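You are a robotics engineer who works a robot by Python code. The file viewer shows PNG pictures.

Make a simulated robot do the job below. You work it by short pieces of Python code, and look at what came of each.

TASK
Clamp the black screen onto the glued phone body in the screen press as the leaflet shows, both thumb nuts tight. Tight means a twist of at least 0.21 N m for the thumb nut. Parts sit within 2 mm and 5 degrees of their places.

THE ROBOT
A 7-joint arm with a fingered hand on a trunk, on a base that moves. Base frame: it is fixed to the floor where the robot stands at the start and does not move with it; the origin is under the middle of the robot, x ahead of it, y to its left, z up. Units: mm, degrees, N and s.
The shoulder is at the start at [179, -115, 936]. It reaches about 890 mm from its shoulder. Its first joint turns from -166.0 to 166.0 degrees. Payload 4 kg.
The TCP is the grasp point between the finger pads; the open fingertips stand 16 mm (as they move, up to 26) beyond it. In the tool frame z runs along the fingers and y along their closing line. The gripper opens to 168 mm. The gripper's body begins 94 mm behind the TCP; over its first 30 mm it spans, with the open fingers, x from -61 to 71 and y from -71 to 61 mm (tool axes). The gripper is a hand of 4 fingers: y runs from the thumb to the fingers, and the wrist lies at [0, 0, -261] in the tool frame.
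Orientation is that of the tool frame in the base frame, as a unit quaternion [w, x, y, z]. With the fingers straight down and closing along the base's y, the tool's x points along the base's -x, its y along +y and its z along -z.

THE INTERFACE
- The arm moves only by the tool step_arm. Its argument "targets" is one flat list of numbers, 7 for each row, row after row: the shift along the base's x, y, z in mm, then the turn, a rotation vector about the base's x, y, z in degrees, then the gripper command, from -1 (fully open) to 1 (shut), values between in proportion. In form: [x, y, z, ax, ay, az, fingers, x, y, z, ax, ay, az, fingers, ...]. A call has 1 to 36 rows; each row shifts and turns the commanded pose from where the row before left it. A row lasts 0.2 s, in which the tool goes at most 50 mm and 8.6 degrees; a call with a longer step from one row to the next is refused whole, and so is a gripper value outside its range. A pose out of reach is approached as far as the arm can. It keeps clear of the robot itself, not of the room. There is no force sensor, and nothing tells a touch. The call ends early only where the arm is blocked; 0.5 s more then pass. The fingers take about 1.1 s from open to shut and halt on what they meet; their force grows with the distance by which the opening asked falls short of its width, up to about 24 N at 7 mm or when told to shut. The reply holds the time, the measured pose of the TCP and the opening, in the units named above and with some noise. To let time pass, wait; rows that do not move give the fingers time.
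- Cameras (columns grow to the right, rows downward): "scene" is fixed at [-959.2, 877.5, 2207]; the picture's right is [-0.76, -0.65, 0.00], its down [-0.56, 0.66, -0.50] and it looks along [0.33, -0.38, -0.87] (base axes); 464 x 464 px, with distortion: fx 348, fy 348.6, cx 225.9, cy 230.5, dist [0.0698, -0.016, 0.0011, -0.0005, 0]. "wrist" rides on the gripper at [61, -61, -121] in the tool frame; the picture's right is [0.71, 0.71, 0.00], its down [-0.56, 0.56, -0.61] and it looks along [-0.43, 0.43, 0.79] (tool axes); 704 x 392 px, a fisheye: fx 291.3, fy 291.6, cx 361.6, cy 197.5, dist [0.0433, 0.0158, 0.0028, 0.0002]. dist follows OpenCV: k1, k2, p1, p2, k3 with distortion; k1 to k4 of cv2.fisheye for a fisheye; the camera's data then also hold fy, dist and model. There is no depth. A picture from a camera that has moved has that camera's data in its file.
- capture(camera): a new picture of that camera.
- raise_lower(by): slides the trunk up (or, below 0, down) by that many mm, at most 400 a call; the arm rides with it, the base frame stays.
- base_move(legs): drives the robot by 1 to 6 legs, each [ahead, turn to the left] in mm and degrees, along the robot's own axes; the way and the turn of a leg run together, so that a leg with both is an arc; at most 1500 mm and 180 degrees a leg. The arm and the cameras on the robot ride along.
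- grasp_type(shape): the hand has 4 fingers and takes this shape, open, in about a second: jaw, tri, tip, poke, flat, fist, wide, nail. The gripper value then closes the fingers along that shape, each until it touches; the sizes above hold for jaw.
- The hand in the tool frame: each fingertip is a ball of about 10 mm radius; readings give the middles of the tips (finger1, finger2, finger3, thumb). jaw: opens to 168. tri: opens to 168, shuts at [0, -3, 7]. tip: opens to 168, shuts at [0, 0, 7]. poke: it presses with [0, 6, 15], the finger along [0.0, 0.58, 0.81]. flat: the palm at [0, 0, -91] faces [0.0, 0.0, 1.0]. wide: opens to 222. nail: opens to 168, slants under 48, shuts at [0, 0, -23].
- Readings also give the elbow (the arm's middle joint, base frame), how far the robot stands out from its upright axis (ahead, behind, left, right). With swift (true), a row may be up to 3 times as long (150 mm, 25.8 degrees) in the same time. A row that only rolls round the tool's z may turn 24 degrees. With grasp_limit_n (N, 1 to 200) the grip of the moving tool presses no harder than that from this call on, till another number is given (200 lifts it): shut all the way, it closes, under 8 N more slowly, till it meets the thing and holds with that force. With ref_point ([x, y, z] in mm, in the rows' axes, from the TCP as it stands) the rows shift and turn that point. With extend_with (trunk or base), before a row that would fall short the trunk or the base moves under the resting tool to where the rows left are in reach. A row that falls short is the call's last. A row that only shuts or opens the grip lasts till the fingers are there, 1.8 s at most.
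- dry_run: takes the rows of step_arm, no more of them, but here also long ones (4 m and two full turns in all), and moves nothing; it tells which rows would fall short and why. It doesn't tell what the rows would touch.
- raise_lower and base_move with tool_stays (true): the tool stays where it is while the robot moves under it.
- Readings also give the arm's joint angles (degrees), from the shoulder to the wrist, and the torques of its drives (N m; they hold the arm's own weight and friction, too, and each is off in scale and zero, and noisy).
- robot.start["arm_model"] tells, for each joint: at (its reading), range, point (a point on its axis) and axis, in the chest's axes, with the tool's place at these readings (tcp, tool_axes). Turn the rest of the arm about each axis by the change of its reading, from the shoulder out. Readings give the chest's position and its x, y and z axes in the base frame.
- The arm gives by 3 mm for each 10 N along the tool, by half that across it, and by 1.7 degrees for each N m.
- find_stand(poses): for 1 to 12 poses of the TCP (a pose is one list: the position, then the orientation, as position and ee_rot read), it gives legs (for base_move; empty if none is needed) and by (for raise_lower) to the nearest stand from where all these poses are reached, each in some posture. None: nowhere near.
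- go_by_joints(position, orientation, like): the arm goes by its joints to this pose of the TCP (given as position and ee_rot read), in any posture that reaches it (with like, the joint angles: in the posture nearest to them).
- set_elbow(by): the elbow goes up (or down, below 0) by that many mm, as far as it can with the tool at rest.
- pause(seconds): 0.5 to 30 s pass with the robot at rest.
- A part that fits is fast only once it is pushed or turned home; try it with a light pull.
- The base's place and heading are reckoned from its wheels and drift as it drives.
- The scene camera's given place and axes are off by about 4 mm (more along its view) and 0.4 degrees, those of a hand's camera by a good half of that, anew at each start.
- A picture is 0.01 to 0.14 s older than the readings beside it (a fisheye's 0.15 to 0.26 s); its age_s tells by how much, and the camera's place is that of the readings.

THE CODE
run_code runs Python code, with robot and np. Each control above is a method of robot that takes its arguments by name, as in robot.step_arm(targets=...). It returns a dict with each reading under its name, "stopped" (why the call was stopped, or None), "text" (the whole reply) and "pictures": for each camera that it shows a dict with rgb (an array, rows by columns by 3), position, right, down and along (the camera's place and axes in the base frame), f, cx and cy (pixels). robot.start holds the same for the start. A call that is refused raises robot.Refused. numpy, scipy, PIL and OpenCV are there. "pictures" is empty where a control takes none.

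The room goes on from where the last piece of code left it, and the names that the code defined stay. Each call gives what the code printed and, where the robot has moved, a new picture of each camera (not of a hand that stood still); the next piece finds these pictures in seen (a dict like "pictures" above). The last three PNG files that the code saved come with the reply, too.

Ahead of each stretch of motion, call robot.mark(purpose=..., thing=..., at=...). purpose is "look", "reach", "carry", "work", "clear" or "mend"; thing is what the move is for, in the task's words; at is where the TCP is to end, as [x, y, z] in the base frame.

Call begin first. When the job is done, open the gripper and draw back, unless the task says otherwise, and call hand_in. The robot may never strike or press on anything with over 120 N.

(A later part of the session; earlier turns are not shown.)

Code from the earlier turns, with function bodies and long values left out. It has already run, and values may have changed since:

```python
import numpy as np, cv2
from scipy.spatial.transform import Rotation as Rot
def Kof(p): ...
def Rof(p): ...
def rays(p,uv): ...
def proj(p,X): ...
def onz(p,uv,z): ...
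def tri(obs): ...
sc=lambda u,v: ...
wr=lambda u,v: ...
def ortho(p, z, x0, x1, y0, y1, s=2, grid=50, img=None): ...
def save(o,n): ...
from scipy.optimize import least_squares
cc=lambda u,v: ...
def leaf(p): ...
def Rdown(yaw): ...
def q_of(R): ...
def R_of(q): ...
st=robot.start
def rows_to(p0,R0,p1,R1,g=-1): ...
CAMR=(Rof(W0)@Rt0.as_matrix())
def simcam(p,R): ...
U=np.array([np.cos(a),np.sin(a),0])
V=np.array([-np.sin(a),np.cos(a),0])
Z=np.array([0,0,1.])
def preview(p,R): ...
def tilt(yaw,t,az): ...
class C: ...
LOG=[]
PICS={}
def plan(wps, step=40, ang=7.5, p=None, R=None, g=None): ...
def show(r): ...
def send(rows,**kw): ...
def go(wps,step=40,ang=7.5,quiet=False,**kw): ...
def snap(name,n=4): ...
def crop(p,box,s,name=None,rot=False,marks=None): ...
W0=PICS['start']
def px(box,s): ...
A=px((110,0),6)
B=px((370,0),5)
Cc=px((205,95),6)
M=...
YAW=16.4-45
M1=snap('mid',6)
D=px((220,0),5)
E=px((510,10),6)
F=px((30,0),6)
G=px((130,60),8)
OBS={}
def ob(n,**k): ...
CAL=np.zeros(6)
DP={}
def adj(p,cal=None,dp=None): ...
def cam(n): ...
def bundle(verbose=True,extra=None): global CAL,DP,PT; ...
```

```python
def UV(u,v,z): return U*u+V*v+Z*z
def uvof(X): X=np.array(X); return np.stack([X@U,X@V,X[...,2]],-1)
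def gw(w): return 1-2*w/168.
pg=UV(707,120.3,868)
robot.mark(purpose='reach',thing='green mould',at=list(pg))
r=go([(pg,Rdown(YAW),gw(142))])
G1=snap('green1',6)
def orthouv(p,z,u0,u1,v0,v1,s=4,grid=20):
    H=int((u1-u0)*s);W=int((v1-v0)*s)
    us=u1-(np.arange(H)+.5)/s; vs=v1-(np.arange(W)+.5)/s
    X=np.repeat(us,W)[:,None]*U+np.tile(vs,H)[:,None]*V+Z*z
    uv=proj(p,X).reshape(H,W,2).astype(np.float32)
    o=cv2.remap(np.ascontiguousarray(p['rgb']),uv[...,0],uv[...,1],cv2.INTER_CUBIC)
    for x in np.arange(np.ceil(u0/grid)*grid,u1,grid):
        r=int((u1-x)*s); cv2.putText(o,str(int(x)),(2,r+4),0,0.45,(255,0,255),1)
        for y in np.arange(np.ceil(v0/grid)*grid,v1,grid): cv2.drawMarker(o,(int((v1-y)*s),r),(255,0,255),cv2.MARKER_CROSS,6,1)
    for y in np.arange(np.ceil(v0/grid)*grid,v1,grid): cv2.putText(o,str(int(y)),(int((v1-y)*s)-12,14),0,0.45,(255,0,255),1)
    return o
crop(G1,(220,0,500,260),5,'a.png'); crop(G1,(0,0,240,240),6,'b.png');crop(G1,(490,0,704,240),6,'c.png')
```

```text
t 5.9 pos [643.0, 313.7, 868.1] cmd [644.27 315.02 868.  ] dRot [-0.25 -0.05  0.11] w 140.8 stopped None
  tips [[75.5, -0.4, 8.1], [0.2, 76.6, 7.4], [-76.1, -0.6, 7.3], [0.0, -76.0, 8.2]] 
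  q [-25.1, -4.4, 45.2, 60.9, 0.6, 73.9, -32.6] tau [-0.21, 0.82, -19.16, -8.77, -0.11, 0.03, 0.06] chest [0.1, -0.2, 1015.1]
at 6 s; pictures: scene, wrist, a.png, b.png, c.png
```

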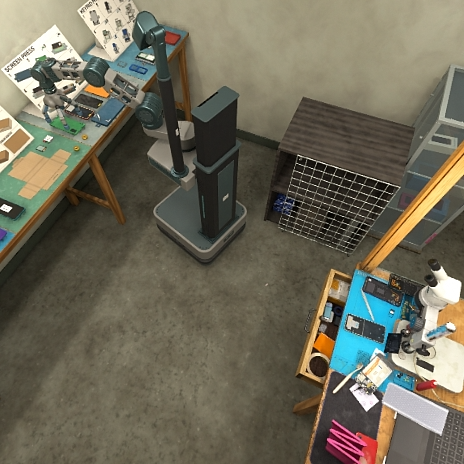

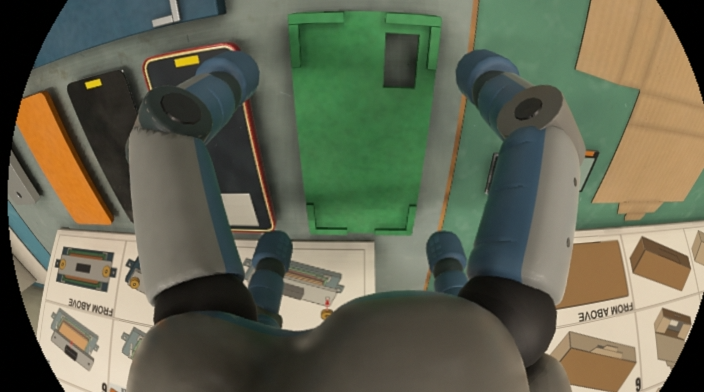

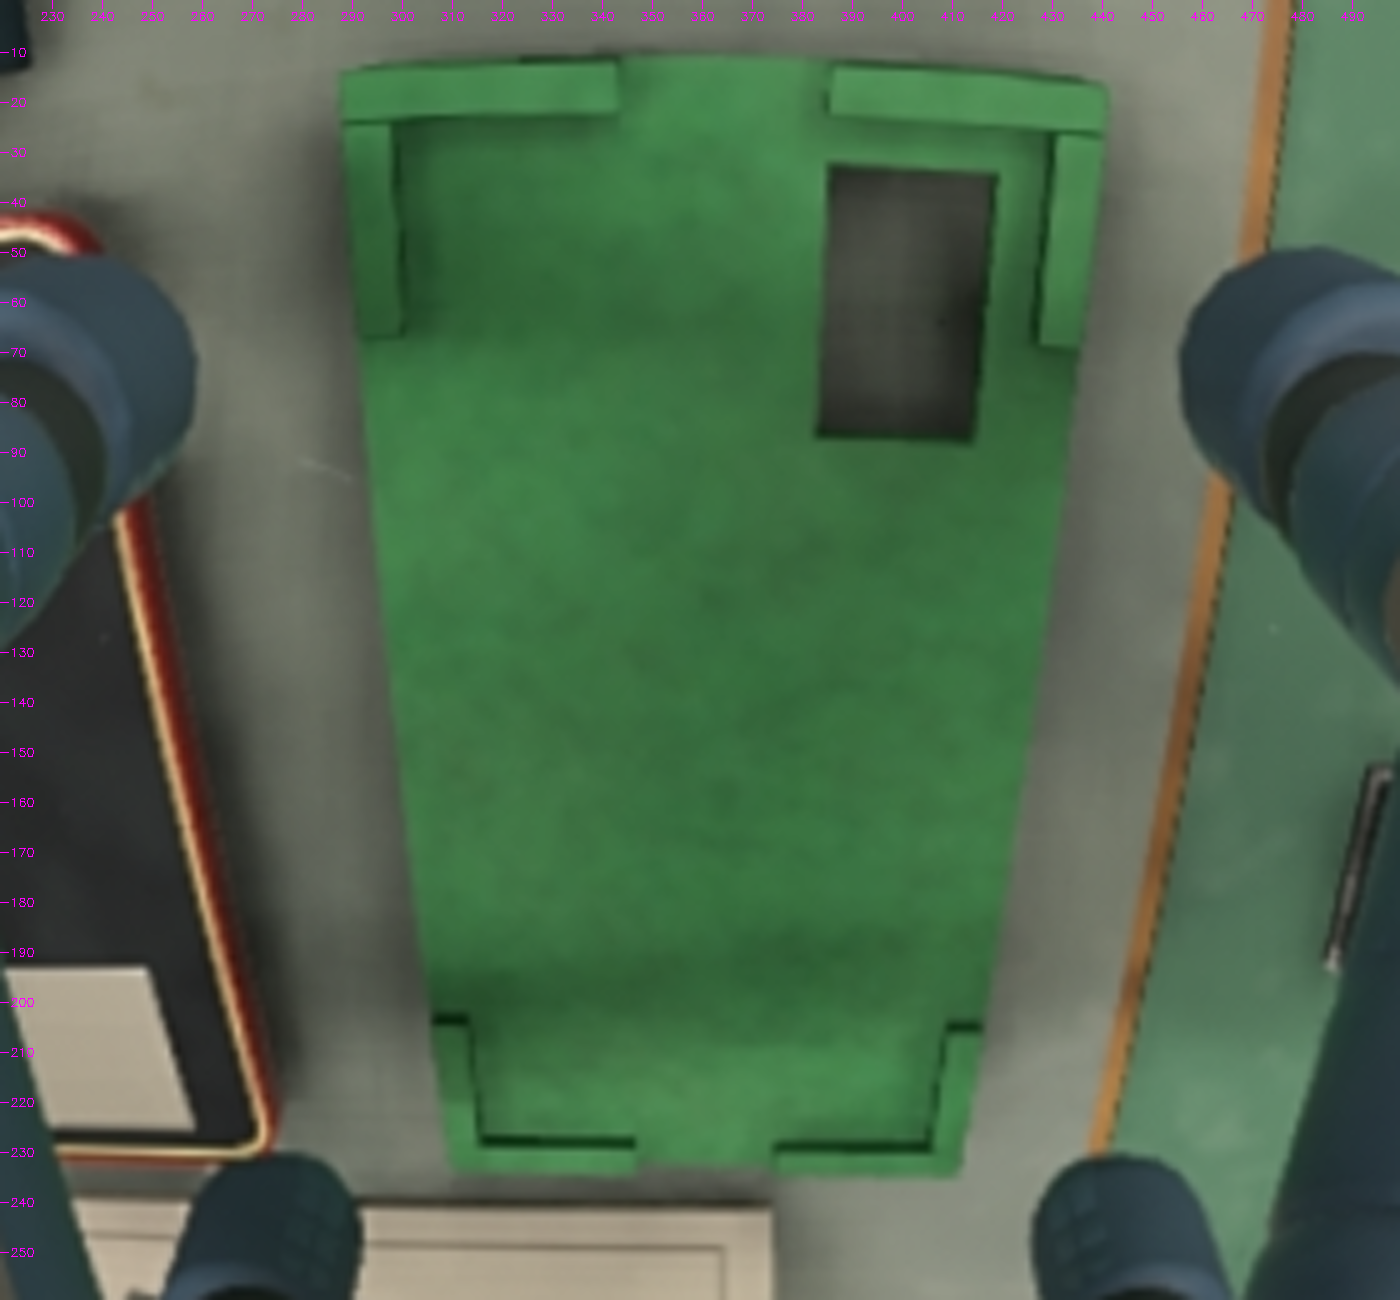

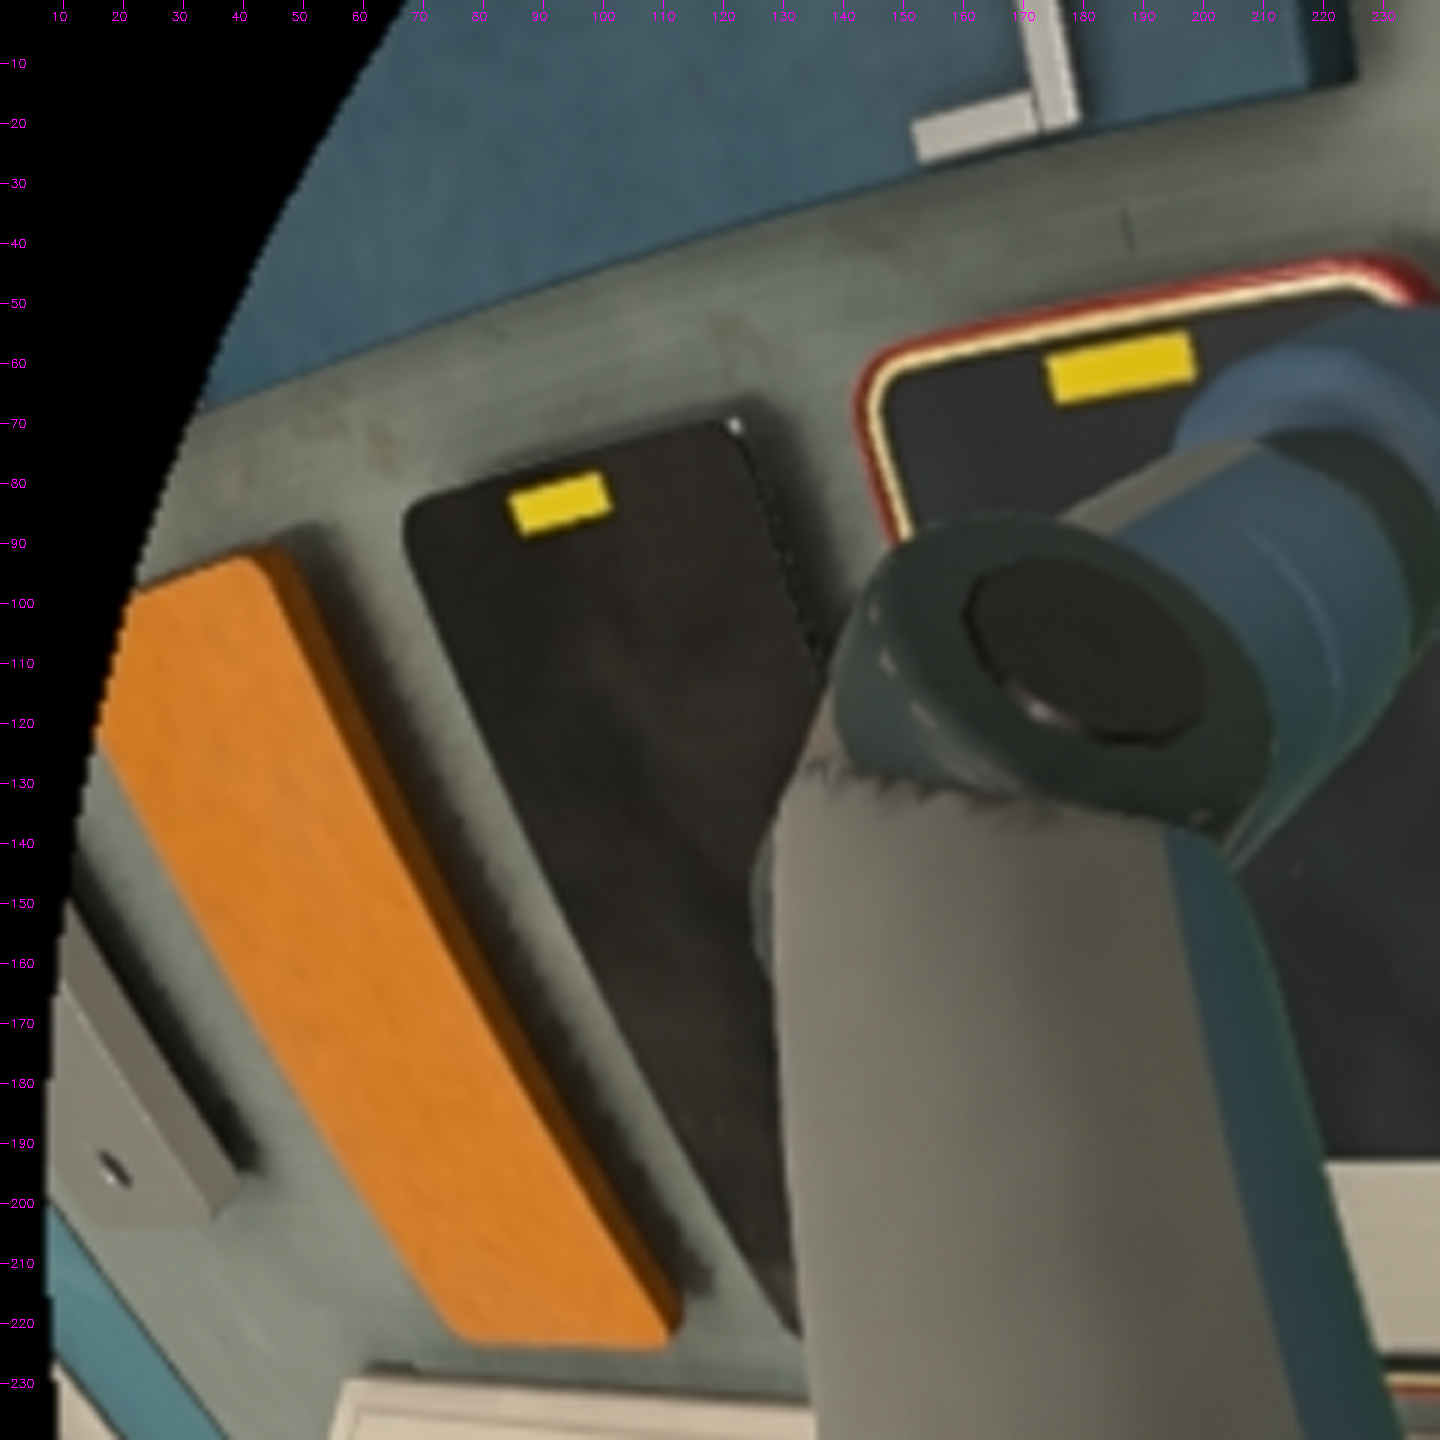

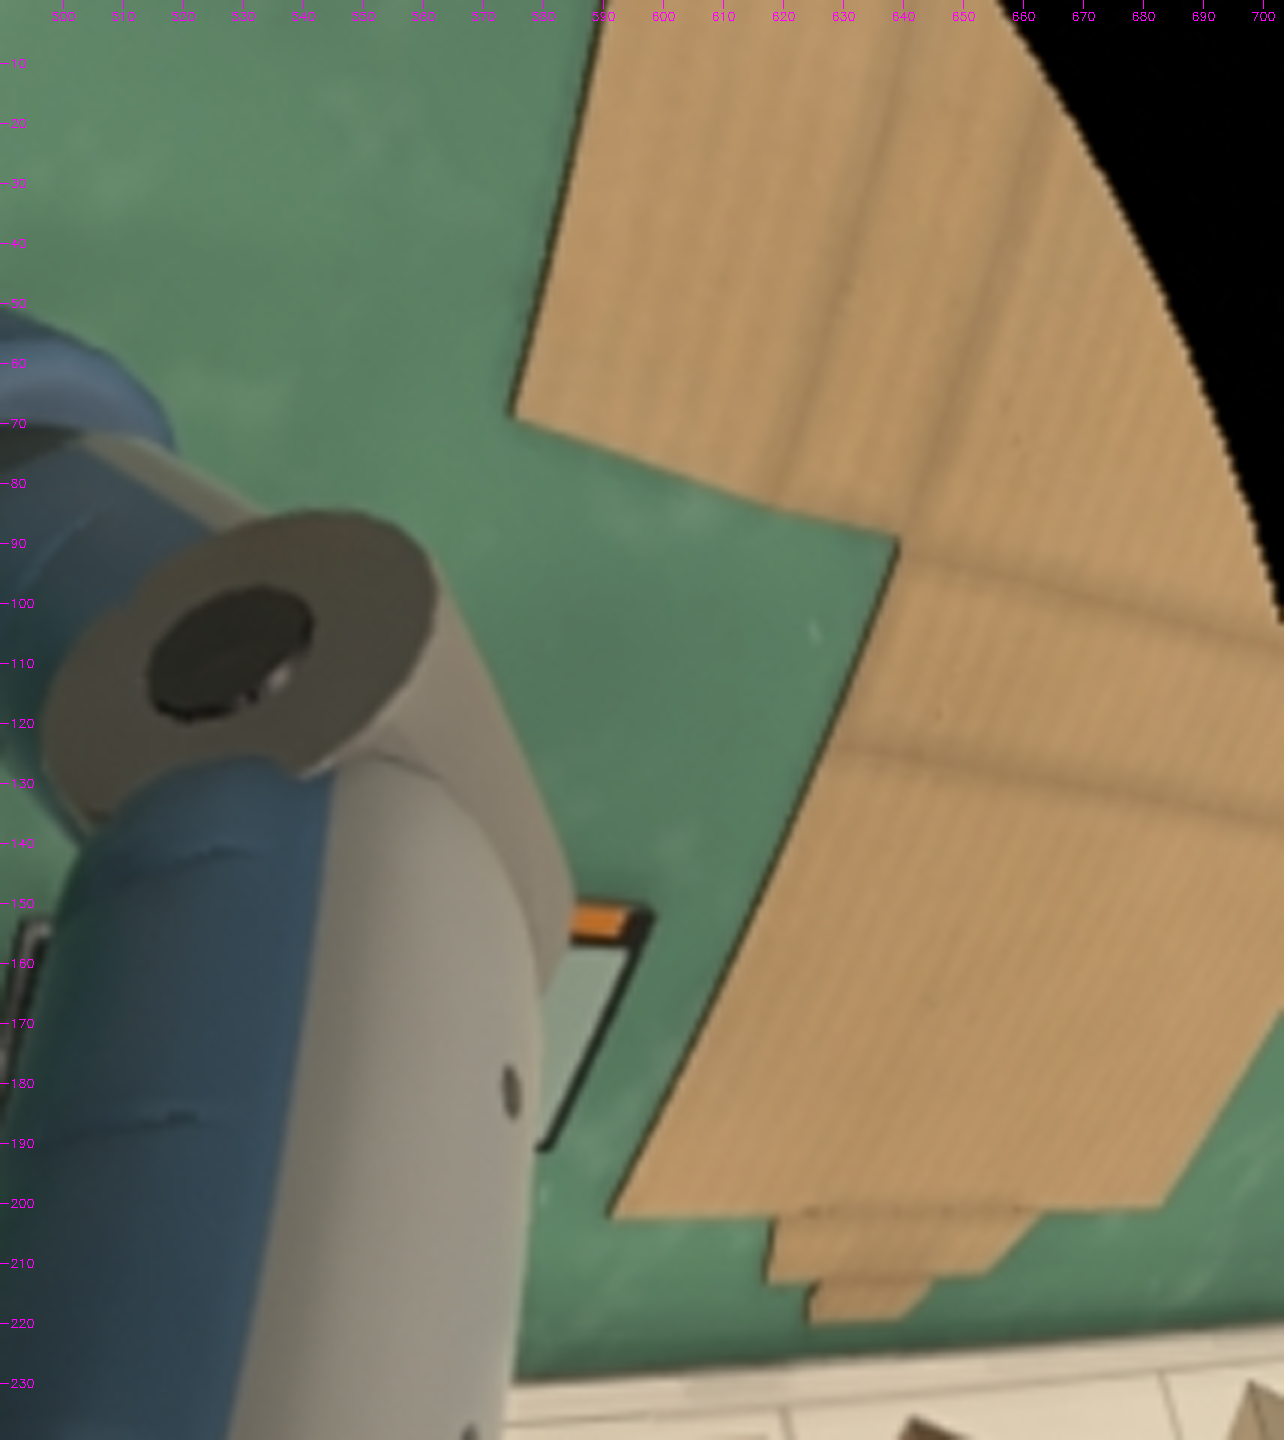

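```python
H=px((220,0),5);I=px((0,0),6);J=px((490,0),6)
ob('body yellow',green1=I(1121,368)); ob('scr yellow',green1=I(560,504)); ob('scr hl2',green1=I(735,425),mid=D(538,682))
ob('grey b',green1=H(147,967)); ob('grey c',green1=H(197,1131))
ob('green near L',green1=H(1108,88)); ob('green far R',green1=H(452,1172))
ob('hole a',green1=H(828,162)); ob('hole b',green1=H(1000,173)); ob('hole c',green1=H(976,443),start=Cc(1059,939)); ob('hole d',green1=H(815,438),start=Cc(1010,921))
ob('green near R',green1=H(340,73),mid=D(1253,616),start=Cc(922,778)); ob('green far L',green1=H(961,1177),start=Cc(910,1140))
ob('leaf BL',green1=H(773,1208))
ob('card2',green1=J(511,416)); ob('card3',green1=J(900,539)); ob('card4',green1=J(608,1218))
ob('card5',green1=J(1163,1206),mid=E(960,1244))
ob('base farL',green1=I(1311,88)); ob('g farL end2',green1=I(915,143))
ob('g farL c',green1=I(1082,121),mid=D(896,576))
ob('orange farL',green1=I(668,1346),leaf=A(1108,498)); ob('orange farR',green1=I(460,1343),leaf=A(842,503),mid=D(98,1234))
ob('leaf BR',green1=I(347,1379))
bundle()
save(orthouv(cam('green1'),815,600,820,-40,200,5),'a.png')
```

```text
CAL [ 0.21 -0.15 -0.15  0.87  0.61 -2.5 ] sd [0.14 0.12 0.14 1.77 1.22 1.25]
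green1 [-0.09  0.17  0.12 -0.07 -0.43 -0.81]
leaf [ 0.04  0.06 -0.03 -0.21  0.15 -0.26]
mid [ 0.15 -0.28 -0.07  0.42  0.2   1.09]
start [-0.01 -0.05  0.02 -0.11  0.05  0.15]
body yellow [616.42 190.2  816.8 ] uv [645.04   8.42] sdz 1.5 {'leaf': 0.4, 'start': 0.3, 'mid': 0.3, 'green1': 0.1}
grey a [719.87 198.45 821.6 ] uv [746.61 -12.87] sdz 3.5 {'leaf': 0.3, 'start': 0.5, 'mid': 0.1}
grey b [710.87 242.1  816.71] uv [750.3   31.54] sdz 1.6 {'leaf': 0.4, 'start': 0.4, 'mid': 0.5, 'green1': 0.1}
grey c [743.14 252.75 817.92] uv [784.27  32.64] sdz 1.7 {'leaf': 0.3, 'start': 0.8, 'mid': 0.2, 'green1': 0.0}
grey d [752.97 208.34 821.13] uv [781.16 -12.73] sdz 4.1 {'leaf': 0.3, 'start': 0.4, 'mid': 0.1}
green near L [553.82 334.48 816.8 ] uv [625.72 164.51] sdz 1.6 {'leaf': 0.1, 'start': 0.1, 'green1': 0.0}
green far R [738.1  297.03 818.05] uv [791.93  76.55] sdz 1.8 {'leaf': 0.6, 'start': 0.6, 'green1': 0.6}
hole a [572.64 307.2  817.17] uv [636.07 133.02] sdz 1.6 {'leaf': 0.3, 'start': 0.8, 'green1': 0.0}
hole b [567.74 326.72 814.14] uv [636.89 153.13] sdz 1.6 {'leaf': 0.6, 'start': 0.3, 'green1': 0.3}
leaf BL [742.99 356.12 805.73] uv [813.3  131.86] sdz 2.1 {'leaf': 0.5, 'start': 0.3, 'green1': 0.4}
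key red [644.27 467.72 809.73] uv [750.12 266.78] sdz 4.0 {'leaf': 0.1, 'start': 0.2}
orange lcd [598.23 503.33 804.04] uv [716.   313.95] sdz 3.0 {'leaf': 0.1, 'start': 0.1, 'mid': 0.2}
card [474.56 422.86 804.8 ] uv [574.64 271.67] sdz 2.3 {'leaf': 0.1, 'start': 0.3, 'mid': 0.2}
nut2 [473.29 391.24 815.54] uv [564.5  241.69] sdz 2.1 {'leaf': 0.3, 'start': 0.1, 'mid': 0.3}
scr yellow [646.85  99.17 811.03] uv [648.53 -87.5 ] sdz 1.6 {'mid': 0.1, 'start': 0.2, 'green1': 0.1}
studL [540.88 178.53 860.83] uv [569.28  18.56] sdz 2.0 {'mid': 0.0, 'start': 0.0}
studR [598.45  -9.88 860.58] uv [ 571.32 -178.44] sdz 1.7 {'mid': 0.1, 'start': 0.1}
boltL [532.59 205.71 806.24] uv [569.    46.97] sdz 2.2 {'mid': 0.1, 'start': 0.3}
earL1 [518.73 211.6  803.94] uv [557.37  56.53] sdz 2.2 {'mid': 0.1, 'start': 0.1}
earL2 [541.15 218.27 803.99] uv [580.76  56.6 ] sdz 2.3 {'mid': 0.1, 'start': 0.2}
base farL [584.7  208.47 814.56] uv [619.77  34.9 ] sdz 1.5 {'mid': 0.1, 'start': 0.6, 'green1': 0.2}
base nearR [554.98 -39.12 815.19] uv [ 521.35 -194.22] sdz 1.8 {'mid': 0.0, 'start': 0.0}
g farL end [571.09 176.3  820.01] uv [597.63   7.89] sdz 2.3 {'mid': 0.1, 'start': 0.2}
g farL end2 [594.65 164.72 818.89] uv [616.96  -9.87] sdz 1.5 {'mid': 0.3, 'start': 0.3, 'green1': 0.1}
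g nearL end [516.69 160.15 818.84] uv [540.88   7.75] sdz 2.0 {'mid': 0.0, 'start': 0.0}
g nearR end2 [545.42   3.9  818.27] uv [ 524.33 -150.26] sdz 1.8 {'mid': 0.0, 'start': 0.0}
g nearR c [549.58 -16.71 818.18] uv [ 522.5 -171.2] sdz 1.8 {'mid': 0.2, 'start': 0.4}
nut1 [508.29 311.57 816.26] uv [575.58 155.38] sdz 2.2 {'mid': 0.0, 'start': 0.0}
card2 [543.34 444.52 804.1 ] uv [646.74 273.03] sdz 2.0 {'mid': 0.2, 'leaf': 0.5, 'green1': 0.3}
card3 [526.83 514.75 806.49] uv [650.73 345.07] sdz 2.3 {'mid': 0.2, 'leaf': 0.2, 'green1': 0.0}
card4 [638.84 551.81 805.56] uv [768.65 348.99] sdz 4.2 {'mid': 0.1, 'leaf': 0.1, 'green1': 0.0}
mat gap [435.84 327.65 799.06] uv [510.62 191.26] sdz 2.1 {'mid': 0.1, 'start': 0.2}
bar nearR [ 611.05 -166.42  818.98] uv [ 539.2  -332.18] sdz 2.0 {'mid': 0.0, 'start': 0.0}
hdl farR [733.75 -97.49 845.19] uv [ 676.37 -300.69] sdz 2.9 {'mid': 0.1, 'leaf': 0.2}
hdl farL [730.98 -82.08 841.94] uv [ 678.06 -285.13] sdz 2.9 {'mid': 0.1, 'leaf': 0.1}
hdl farLb [729.78 -81.45 826.32] uv [ 677.1  -284.18] sdz 3.1 {'mid': 0.0, 'leaf': 0.0}
scr hl1 [652.84  66.   808.9 ] uv [ 644.91 -121.01] sdz 2.3 {'mid': 0.2, 'start': 0.3}
scr hl2 [633.13 129.87 809.35] uv [644.04 -54.18] sdz 1.6 {'green1': 0.0, 'mid': 0.0}
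hole c [599.65 335.64 815.2 ] uv [670.02 152.68] sdz 2.1 {'green1': 0.0, 'start': 0.0}
hole d [604.97 316.35 816.12] uv [669.67 132.67] sdz 2.0 {'green1': 0.1, 'start': 0.5}
green near R [576.99 251.48 817.54] uv [624.52  78.34] sdz 1.5 {'green1': 0.1, 'mid': 0.2, 'start': 0.7}
green far L [718.1  381.98 814.76] uv [796.74 163.69] sdz 3.1 {'green1': 0.1, 'start': 0.2}
card5 [588.07 711.55 807.16] uv [765.04 516.56] sdz 6.1 {'green1': 0.1, 'mid': 0.2}
g farL c [590.4  185.23 818.86] uv [618.68  11.  ] sdz 1.5 {'green1': 0.0, 'mid': 0.0}
orange farL [799.15  83.59 817.3 ] uv [ 790.23 -145.44] sdz 1.7 {'green1': 0.0, 'leaf': 0.1}
orange farR [820.75  22.3  816.85] uv [ 793.66 -210.34] sdz 2.0 {'green1': 0.2, 'leaf': 1.2, 'mid': 19.3}
at 6 s; pictures: a.png
```

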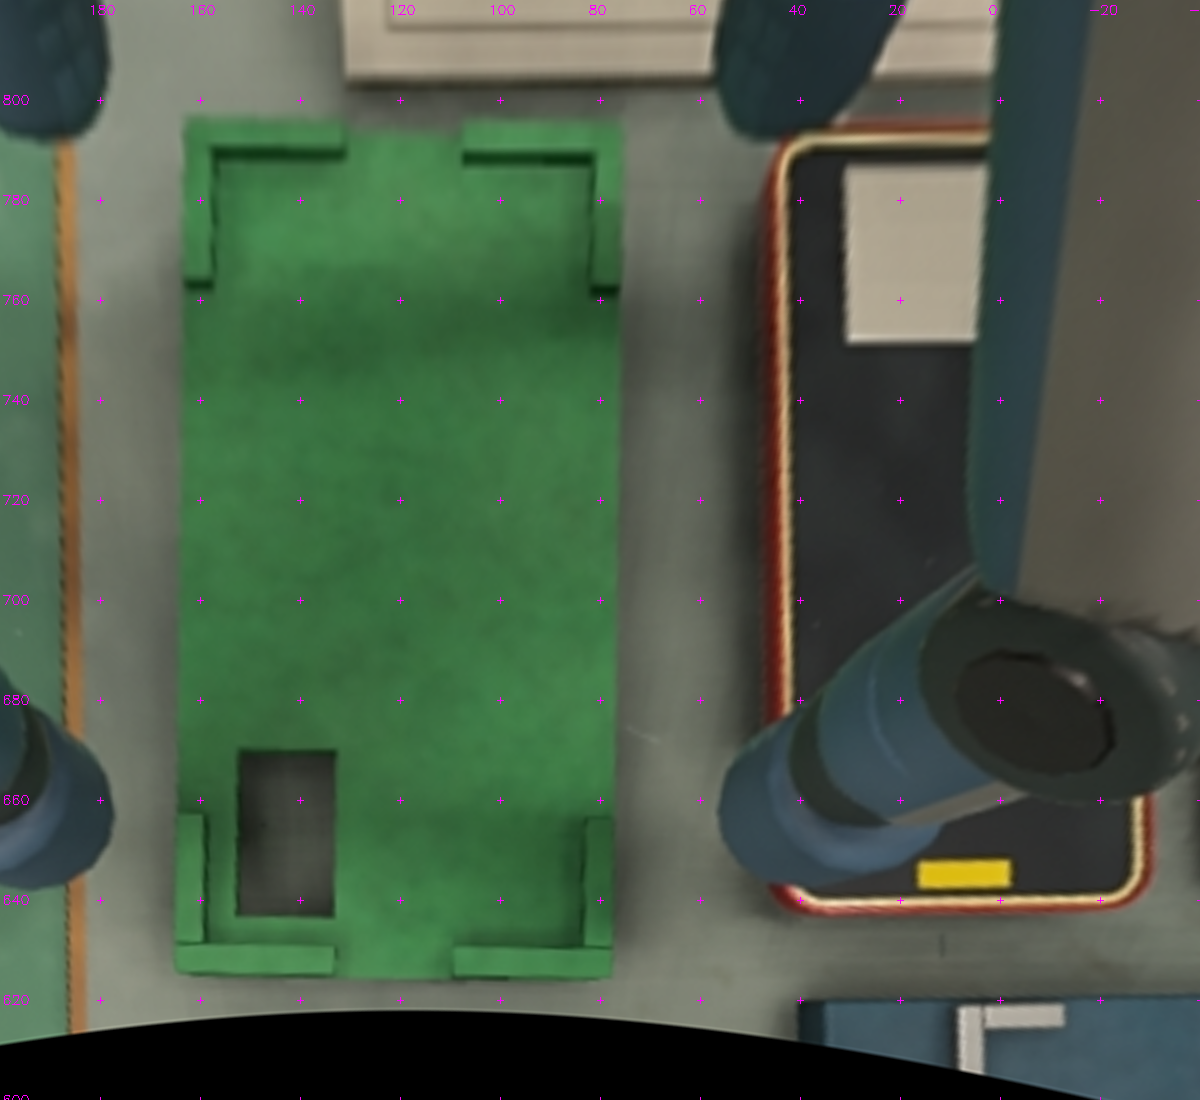

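```python
del OBS['orange farR']['mid']
def onv(p,uv,v):
    d=rays(p,uv); o=np.array(p['position']); t=(v-o@V)/(d@V); return uvof(o+d*t[:,None])
def onu(p,uv,u):
    d=rays(p,uv); o=np.array(p['position']); t=(u-o@U)/(d@U); return uvof(o+d*t[:,None])
c=cam('green1')
print('base',onv(c,[I(1311,88),I(1358,80)],34.9))
print('orange',onv(c,[I(470,955),I(497,955),I(530,955)],-145))
caps=[robot.capture(camera='wrist') for i in range(4)]
for k in caps: print(k.get('position'),k.get('ee_rot'),k['pictures']['wrist']['position'],np.round(k['pictures']['wrist']['along'],4).tolist())
def enh(im,g=0.55): return (255*(im/255.)**g).astype(np.uint8)
save(enh(crop(G1,(30,55,150,150),12)),'a.png'); save(enh(crop(G1,(225,90,325,240),9)),'b.png'); save(enh(crop(M1,(220,110,490,170),6)),'c.png')
```

```text
base [[619.67  34.9  814.32]
 [619.69  34.9  802.79]]
orange [[ 711.93 -145.    813.69]
 [ 714.82 -145.    809.02]
 [ 718.45 -145.    803.14]]
None None [560.9 289.5 990.1] [0.5887, 0.1707, -0.7902]
None None [560.9 289.5 990.1] [0.5887, 0.1707, -0.7902]
None None [560.9 289.5 990.1] [0.5887, 0.1707, -0.7902]
None None [560.9 289.5 990.1] [0.5887, 0.1707, -0.7902]
at 6 s; pictures: a.png, b.png, c.png
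```

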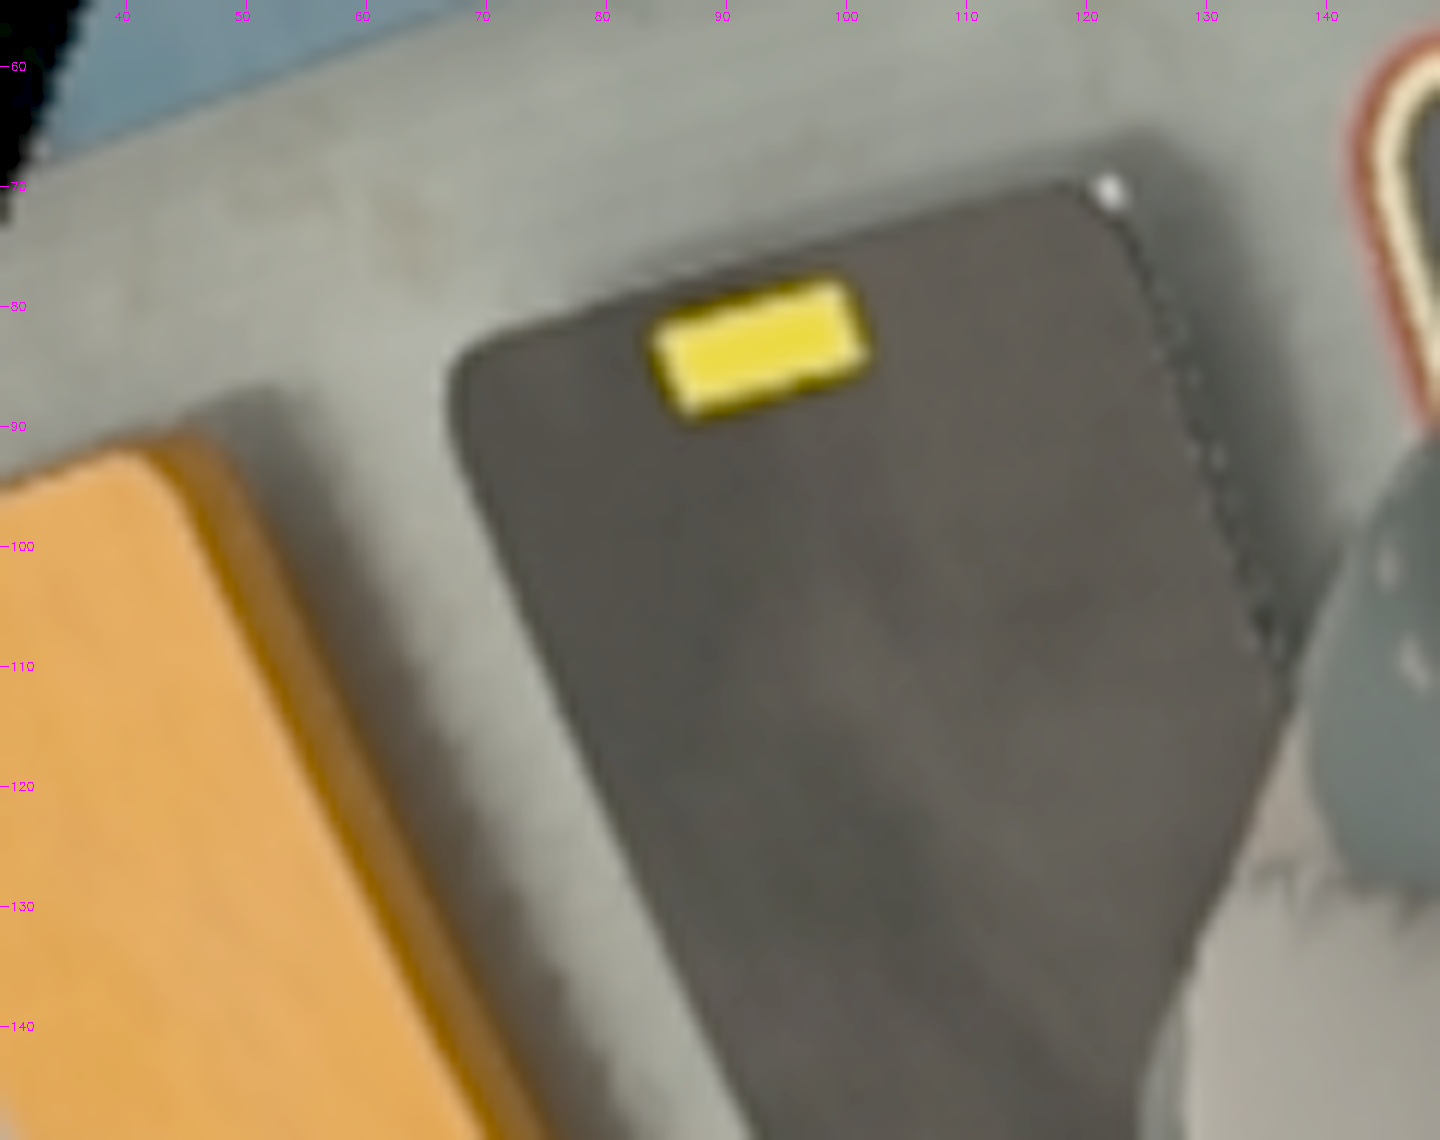

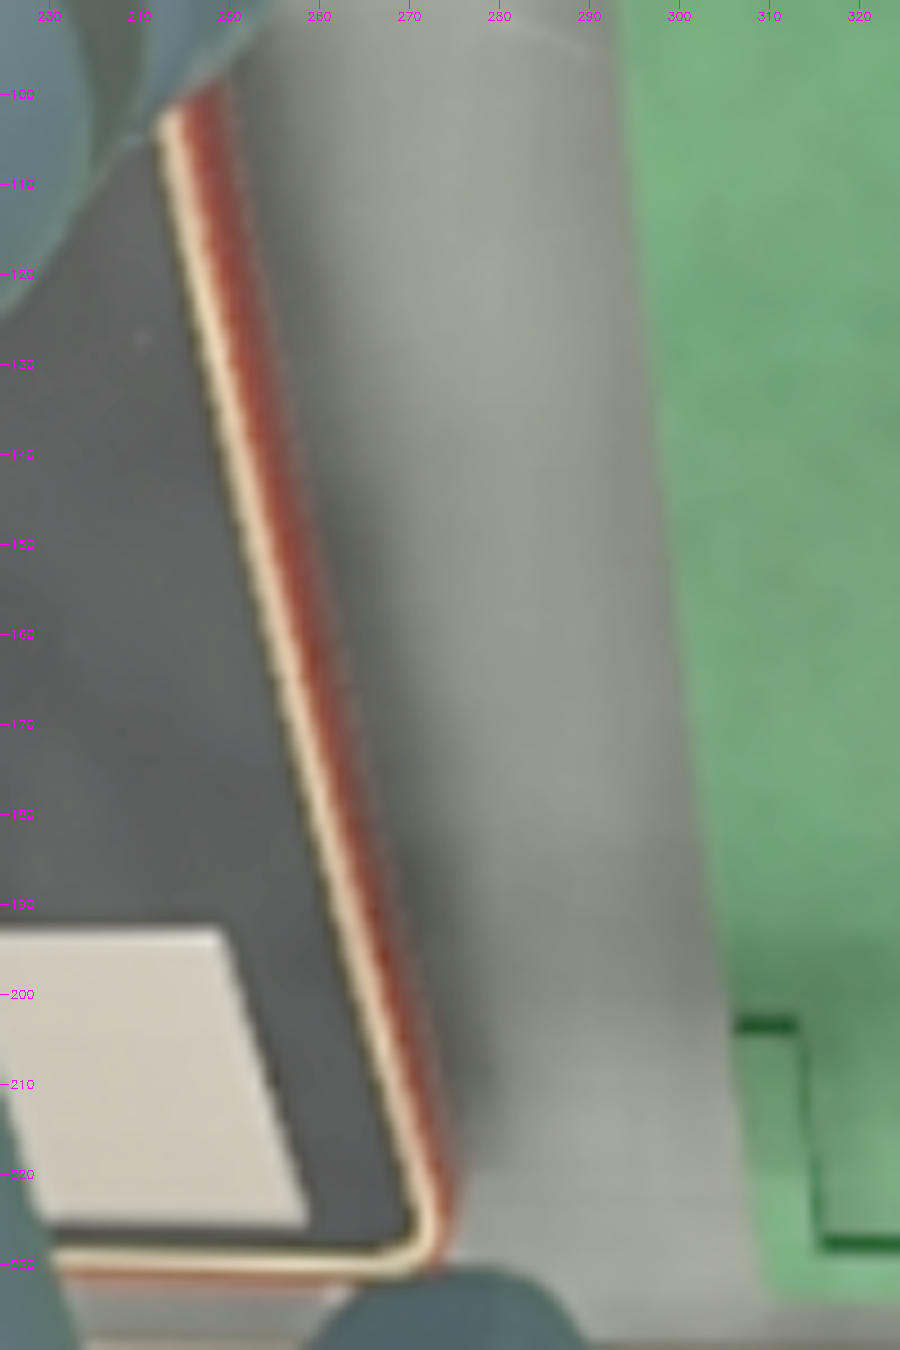

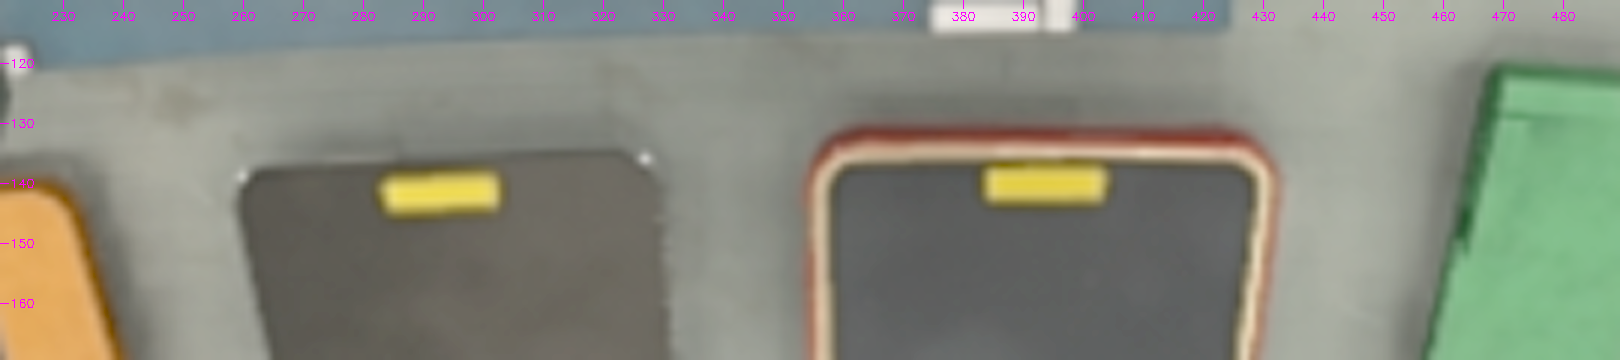

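```python
for k,r in zip(['start','leaf','mid','green1'],[st]+LOG):
    p=PICS[k]; R=R_of(r['ee_rot'])
    Mx=Rof(p)@R.as_matrix()
    print(k,R.inv().apply(p['position']-np.array(r['position'])),Rot.from_matrix(Mx@CAMR.T).as_rotvec(degrees=True), 'vs reply', r['pictures']['wrist']['position']-p['position'], Rot.from_matrix(Rof(r['pictures']['wrist']).T@Rof(p)).as_rotvec(degrees=True))
print(LOG[-1]['text'])
c=cam('green1'); print('orange top',uvof(onz(c,[I(470,955),I(250,560),I(660,1335)],815)))
```

```text
start [  60.98  -61.78 -121.82] [0. 0. 0.] vs reply [ 0.  0. -0.] [0. 0. 0.]
Traceback (most recent call last):
  File "code16", line 5, in <module>
    print(k,R.inv().apply(p['position']-np.array(r['position'])),Rot.from_matrix(Mx@CAMR.T).as_rotvec(degrees=True), 'vs reply', r['pictures']['wrist']['position']-p['position'], Rot.from_matrix(Rof(r['pictures']['wrist']).T@Rof(p)).as_rotvec(degrees=True))
                                                                                                                                 ~~~~~~~~~~~~~^^^^^^^^^
KeyError: 'wrist'
at 6 s; pictures: none, as the robot has not moved
```

```python
for k,r in zip(['start','leaf','mid','green1'],[st]+LOG):
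    p=PICS[k]; R=R_of(r['ee_rot'])
    Mx=Rof(p)@R.as_matrix()
    print(k,R.inv().apply(p['position']-np.array(r['position'])),Rot.from_matrix(Mx@CAMR.T).as_rotvec(degrees=True))
print(LOG[-1]['text'])
c=cam('green1'); print('orange top',uvof(onz(c,[I(470,955),I(250,560),I(660,1335)],815)))
```

```text
start [  60.98  -61.78 -121.82] [0. 0. 0.]
leaf [  60.9   -59.64 -119.5 ] [ 0.12 -0.03  0.1 ]
mid [  60.33  -60.43 -120.47] [0.08 0.14 0.17]
green1 [  60.26  -60.84 -121.97] [0.04 0.04 0.05]
time: 5.9
position: [643.0, 313.7, 868.1]
ee_rot: [0.001, 0.246, 0.969, -0.002]
width: 140.8
shape: jaw
fingertips: [[75.5, -0.4, 8.1], [0.2, 76.6, 7.4], [-76.1, -0.6, 7.3], [0.0, -76.0, 8.2]]
joint angles: [-25.1, -4.4, 45.2, 60.9, 0.6, 73.9, -32.6]
joint torques: [-0.21, 0.82, -19.16, -8.77, -0.11, 0.03, 0.06]
elbow: [394.7, 176.4, 1178.8]
joints allow a turn about the tool's z of: [210.0, -200.0]
trunk travel left (down, up): [-500.0, 90.0]
robot x, y, heading: [0.6, 1.4, 0.2]
stands out: [731.0, 255.0, 402.0, 267.0]
chest position: [0.1, -0.2, 1015.1]
chest axes: [[1.0, 0.0, -0.0002], [0.0, 1.0, -0.0003], [0.0002, 0.0003, 1.0]]
orange top [[ 711.25 -143.05  815.  ]
 [ 644.19 -152.81  815.  ]
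 [ 789.94 -149.33  815.  ]]
at 6 s; pictures: none, as the robot has not moved
```

```python
TC=[];TR=[]
for k,r in zip(['start','leaf','mid','green1'],[st]+LOG):
    R=R_of(r['ee_rot']); TC.append(R.inv().apply(PICS[k]['position']-np.array(r['position']))); TR.append(Rot.from_matrix(Rof(PICS[k])@R.as_matrix()))
CAMP=np.array([60.8,-60.8,-121.]); CAMR=Rot.concatenate(TR).mean().as_matrix()
def toolcam(p,cal=None):
    d=dict(p); d['right'],d['down'],d['along']=CAMR; d['position']=CAMP; return adj(d,cal)
def ballring(c,X,r=10):
    d=np.array(X)-c['position']; n=d/np.linalg.norm(d); a1=np.cross(n,[0,0,1.]); a1/=np.linalg.norm(a1); a2=np.cross(n,a1)
    t=np.linspace(0,2*np.pi,40)[:,None]; return proj(c,np.array(X)+r*(np.cos(t)*a1+np.sin(t)*a2))
out=[]
for p,tips in[(M1,st['fingertips']),(G1,LOG[-1]['fingertips'])]:
    c=toolcam(p); row=[]
    for t in tips:
        m=proj(c,t)[0].round().astype(int); q=dict(p); q['rgb']=enh(p['rgb'])
        row.append(crop(q,(m[0]-35,m[1]-33,m[0]+35,m[1]+37),5,marks=[ballring(c,t),proj(c,t)]))
    out.append(np.hstack(row))
save(np.vstack(out),'a.png')
```

```text
at 6 s; pictures: a.png
```

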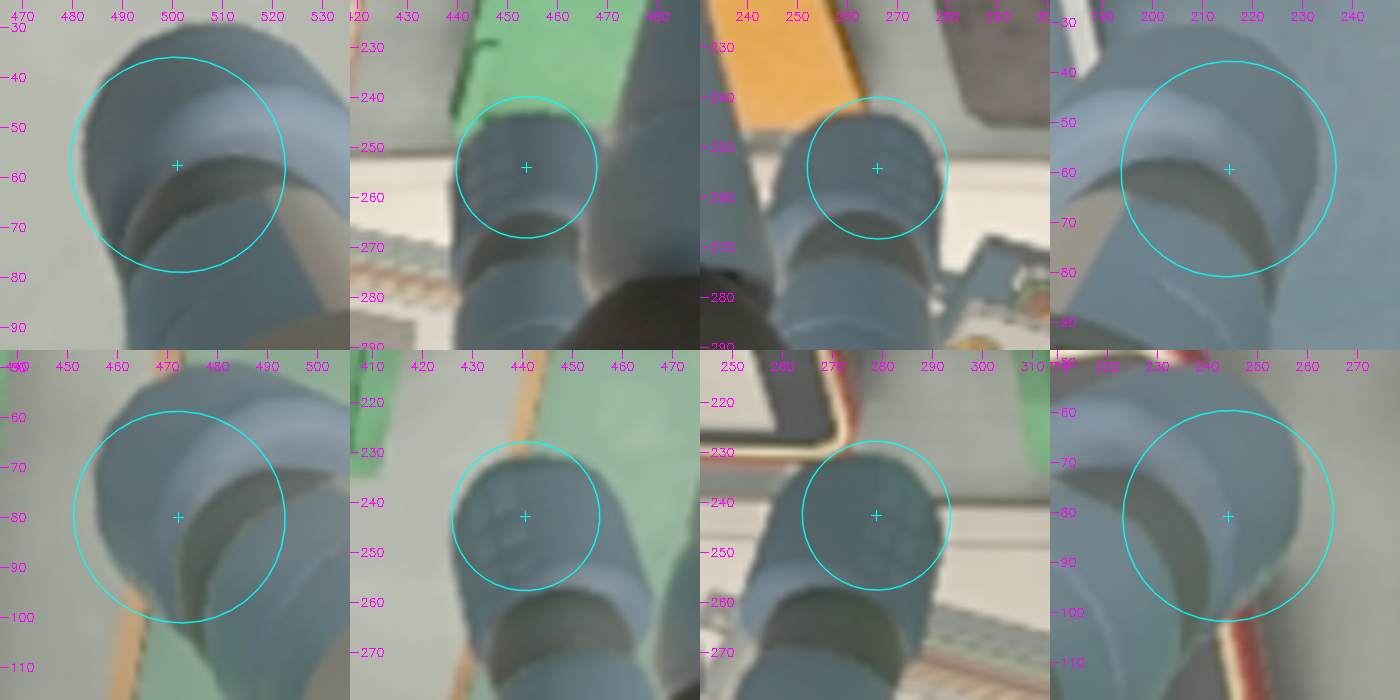

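```python
pg=UV(709.7,120.4,824.5)+np.array([0.7,0.7,0])
robot.mark(purpose='reach',thing='green mould',at=list(pg))
r=go([(pg+[0,0,22],Rdown(15.8-45),gw(148),12),(pg,None,None,9)])
G2=snap('green2',4)
crop(G2,(160,0,560,300),4,'a.png')
```

```text
t 7.4 pos [647.0, 316.1, 824.7] cmd [647.53 316.58 824.5 ] dRot [-0.25 -0.05  0.13] w 148.5 stopped None
  tips [[82.8, -0.4, 6.7], [-0.1, 82.8, 7.4], [-83.1, -0.5, 7.6], [-0.2, -84.3, 7.1]] 
  q [-25.0, -4.5, 49.5, 62.4, 0.4, 68.2, -31.9] tau [0.19, 0.17, -20.03, -8.45, 0.05, -0.12, -0.01] chest [-0.1, -0.4, 1015.1]
at 7 s; pictures: scene, wrist, a.png
```

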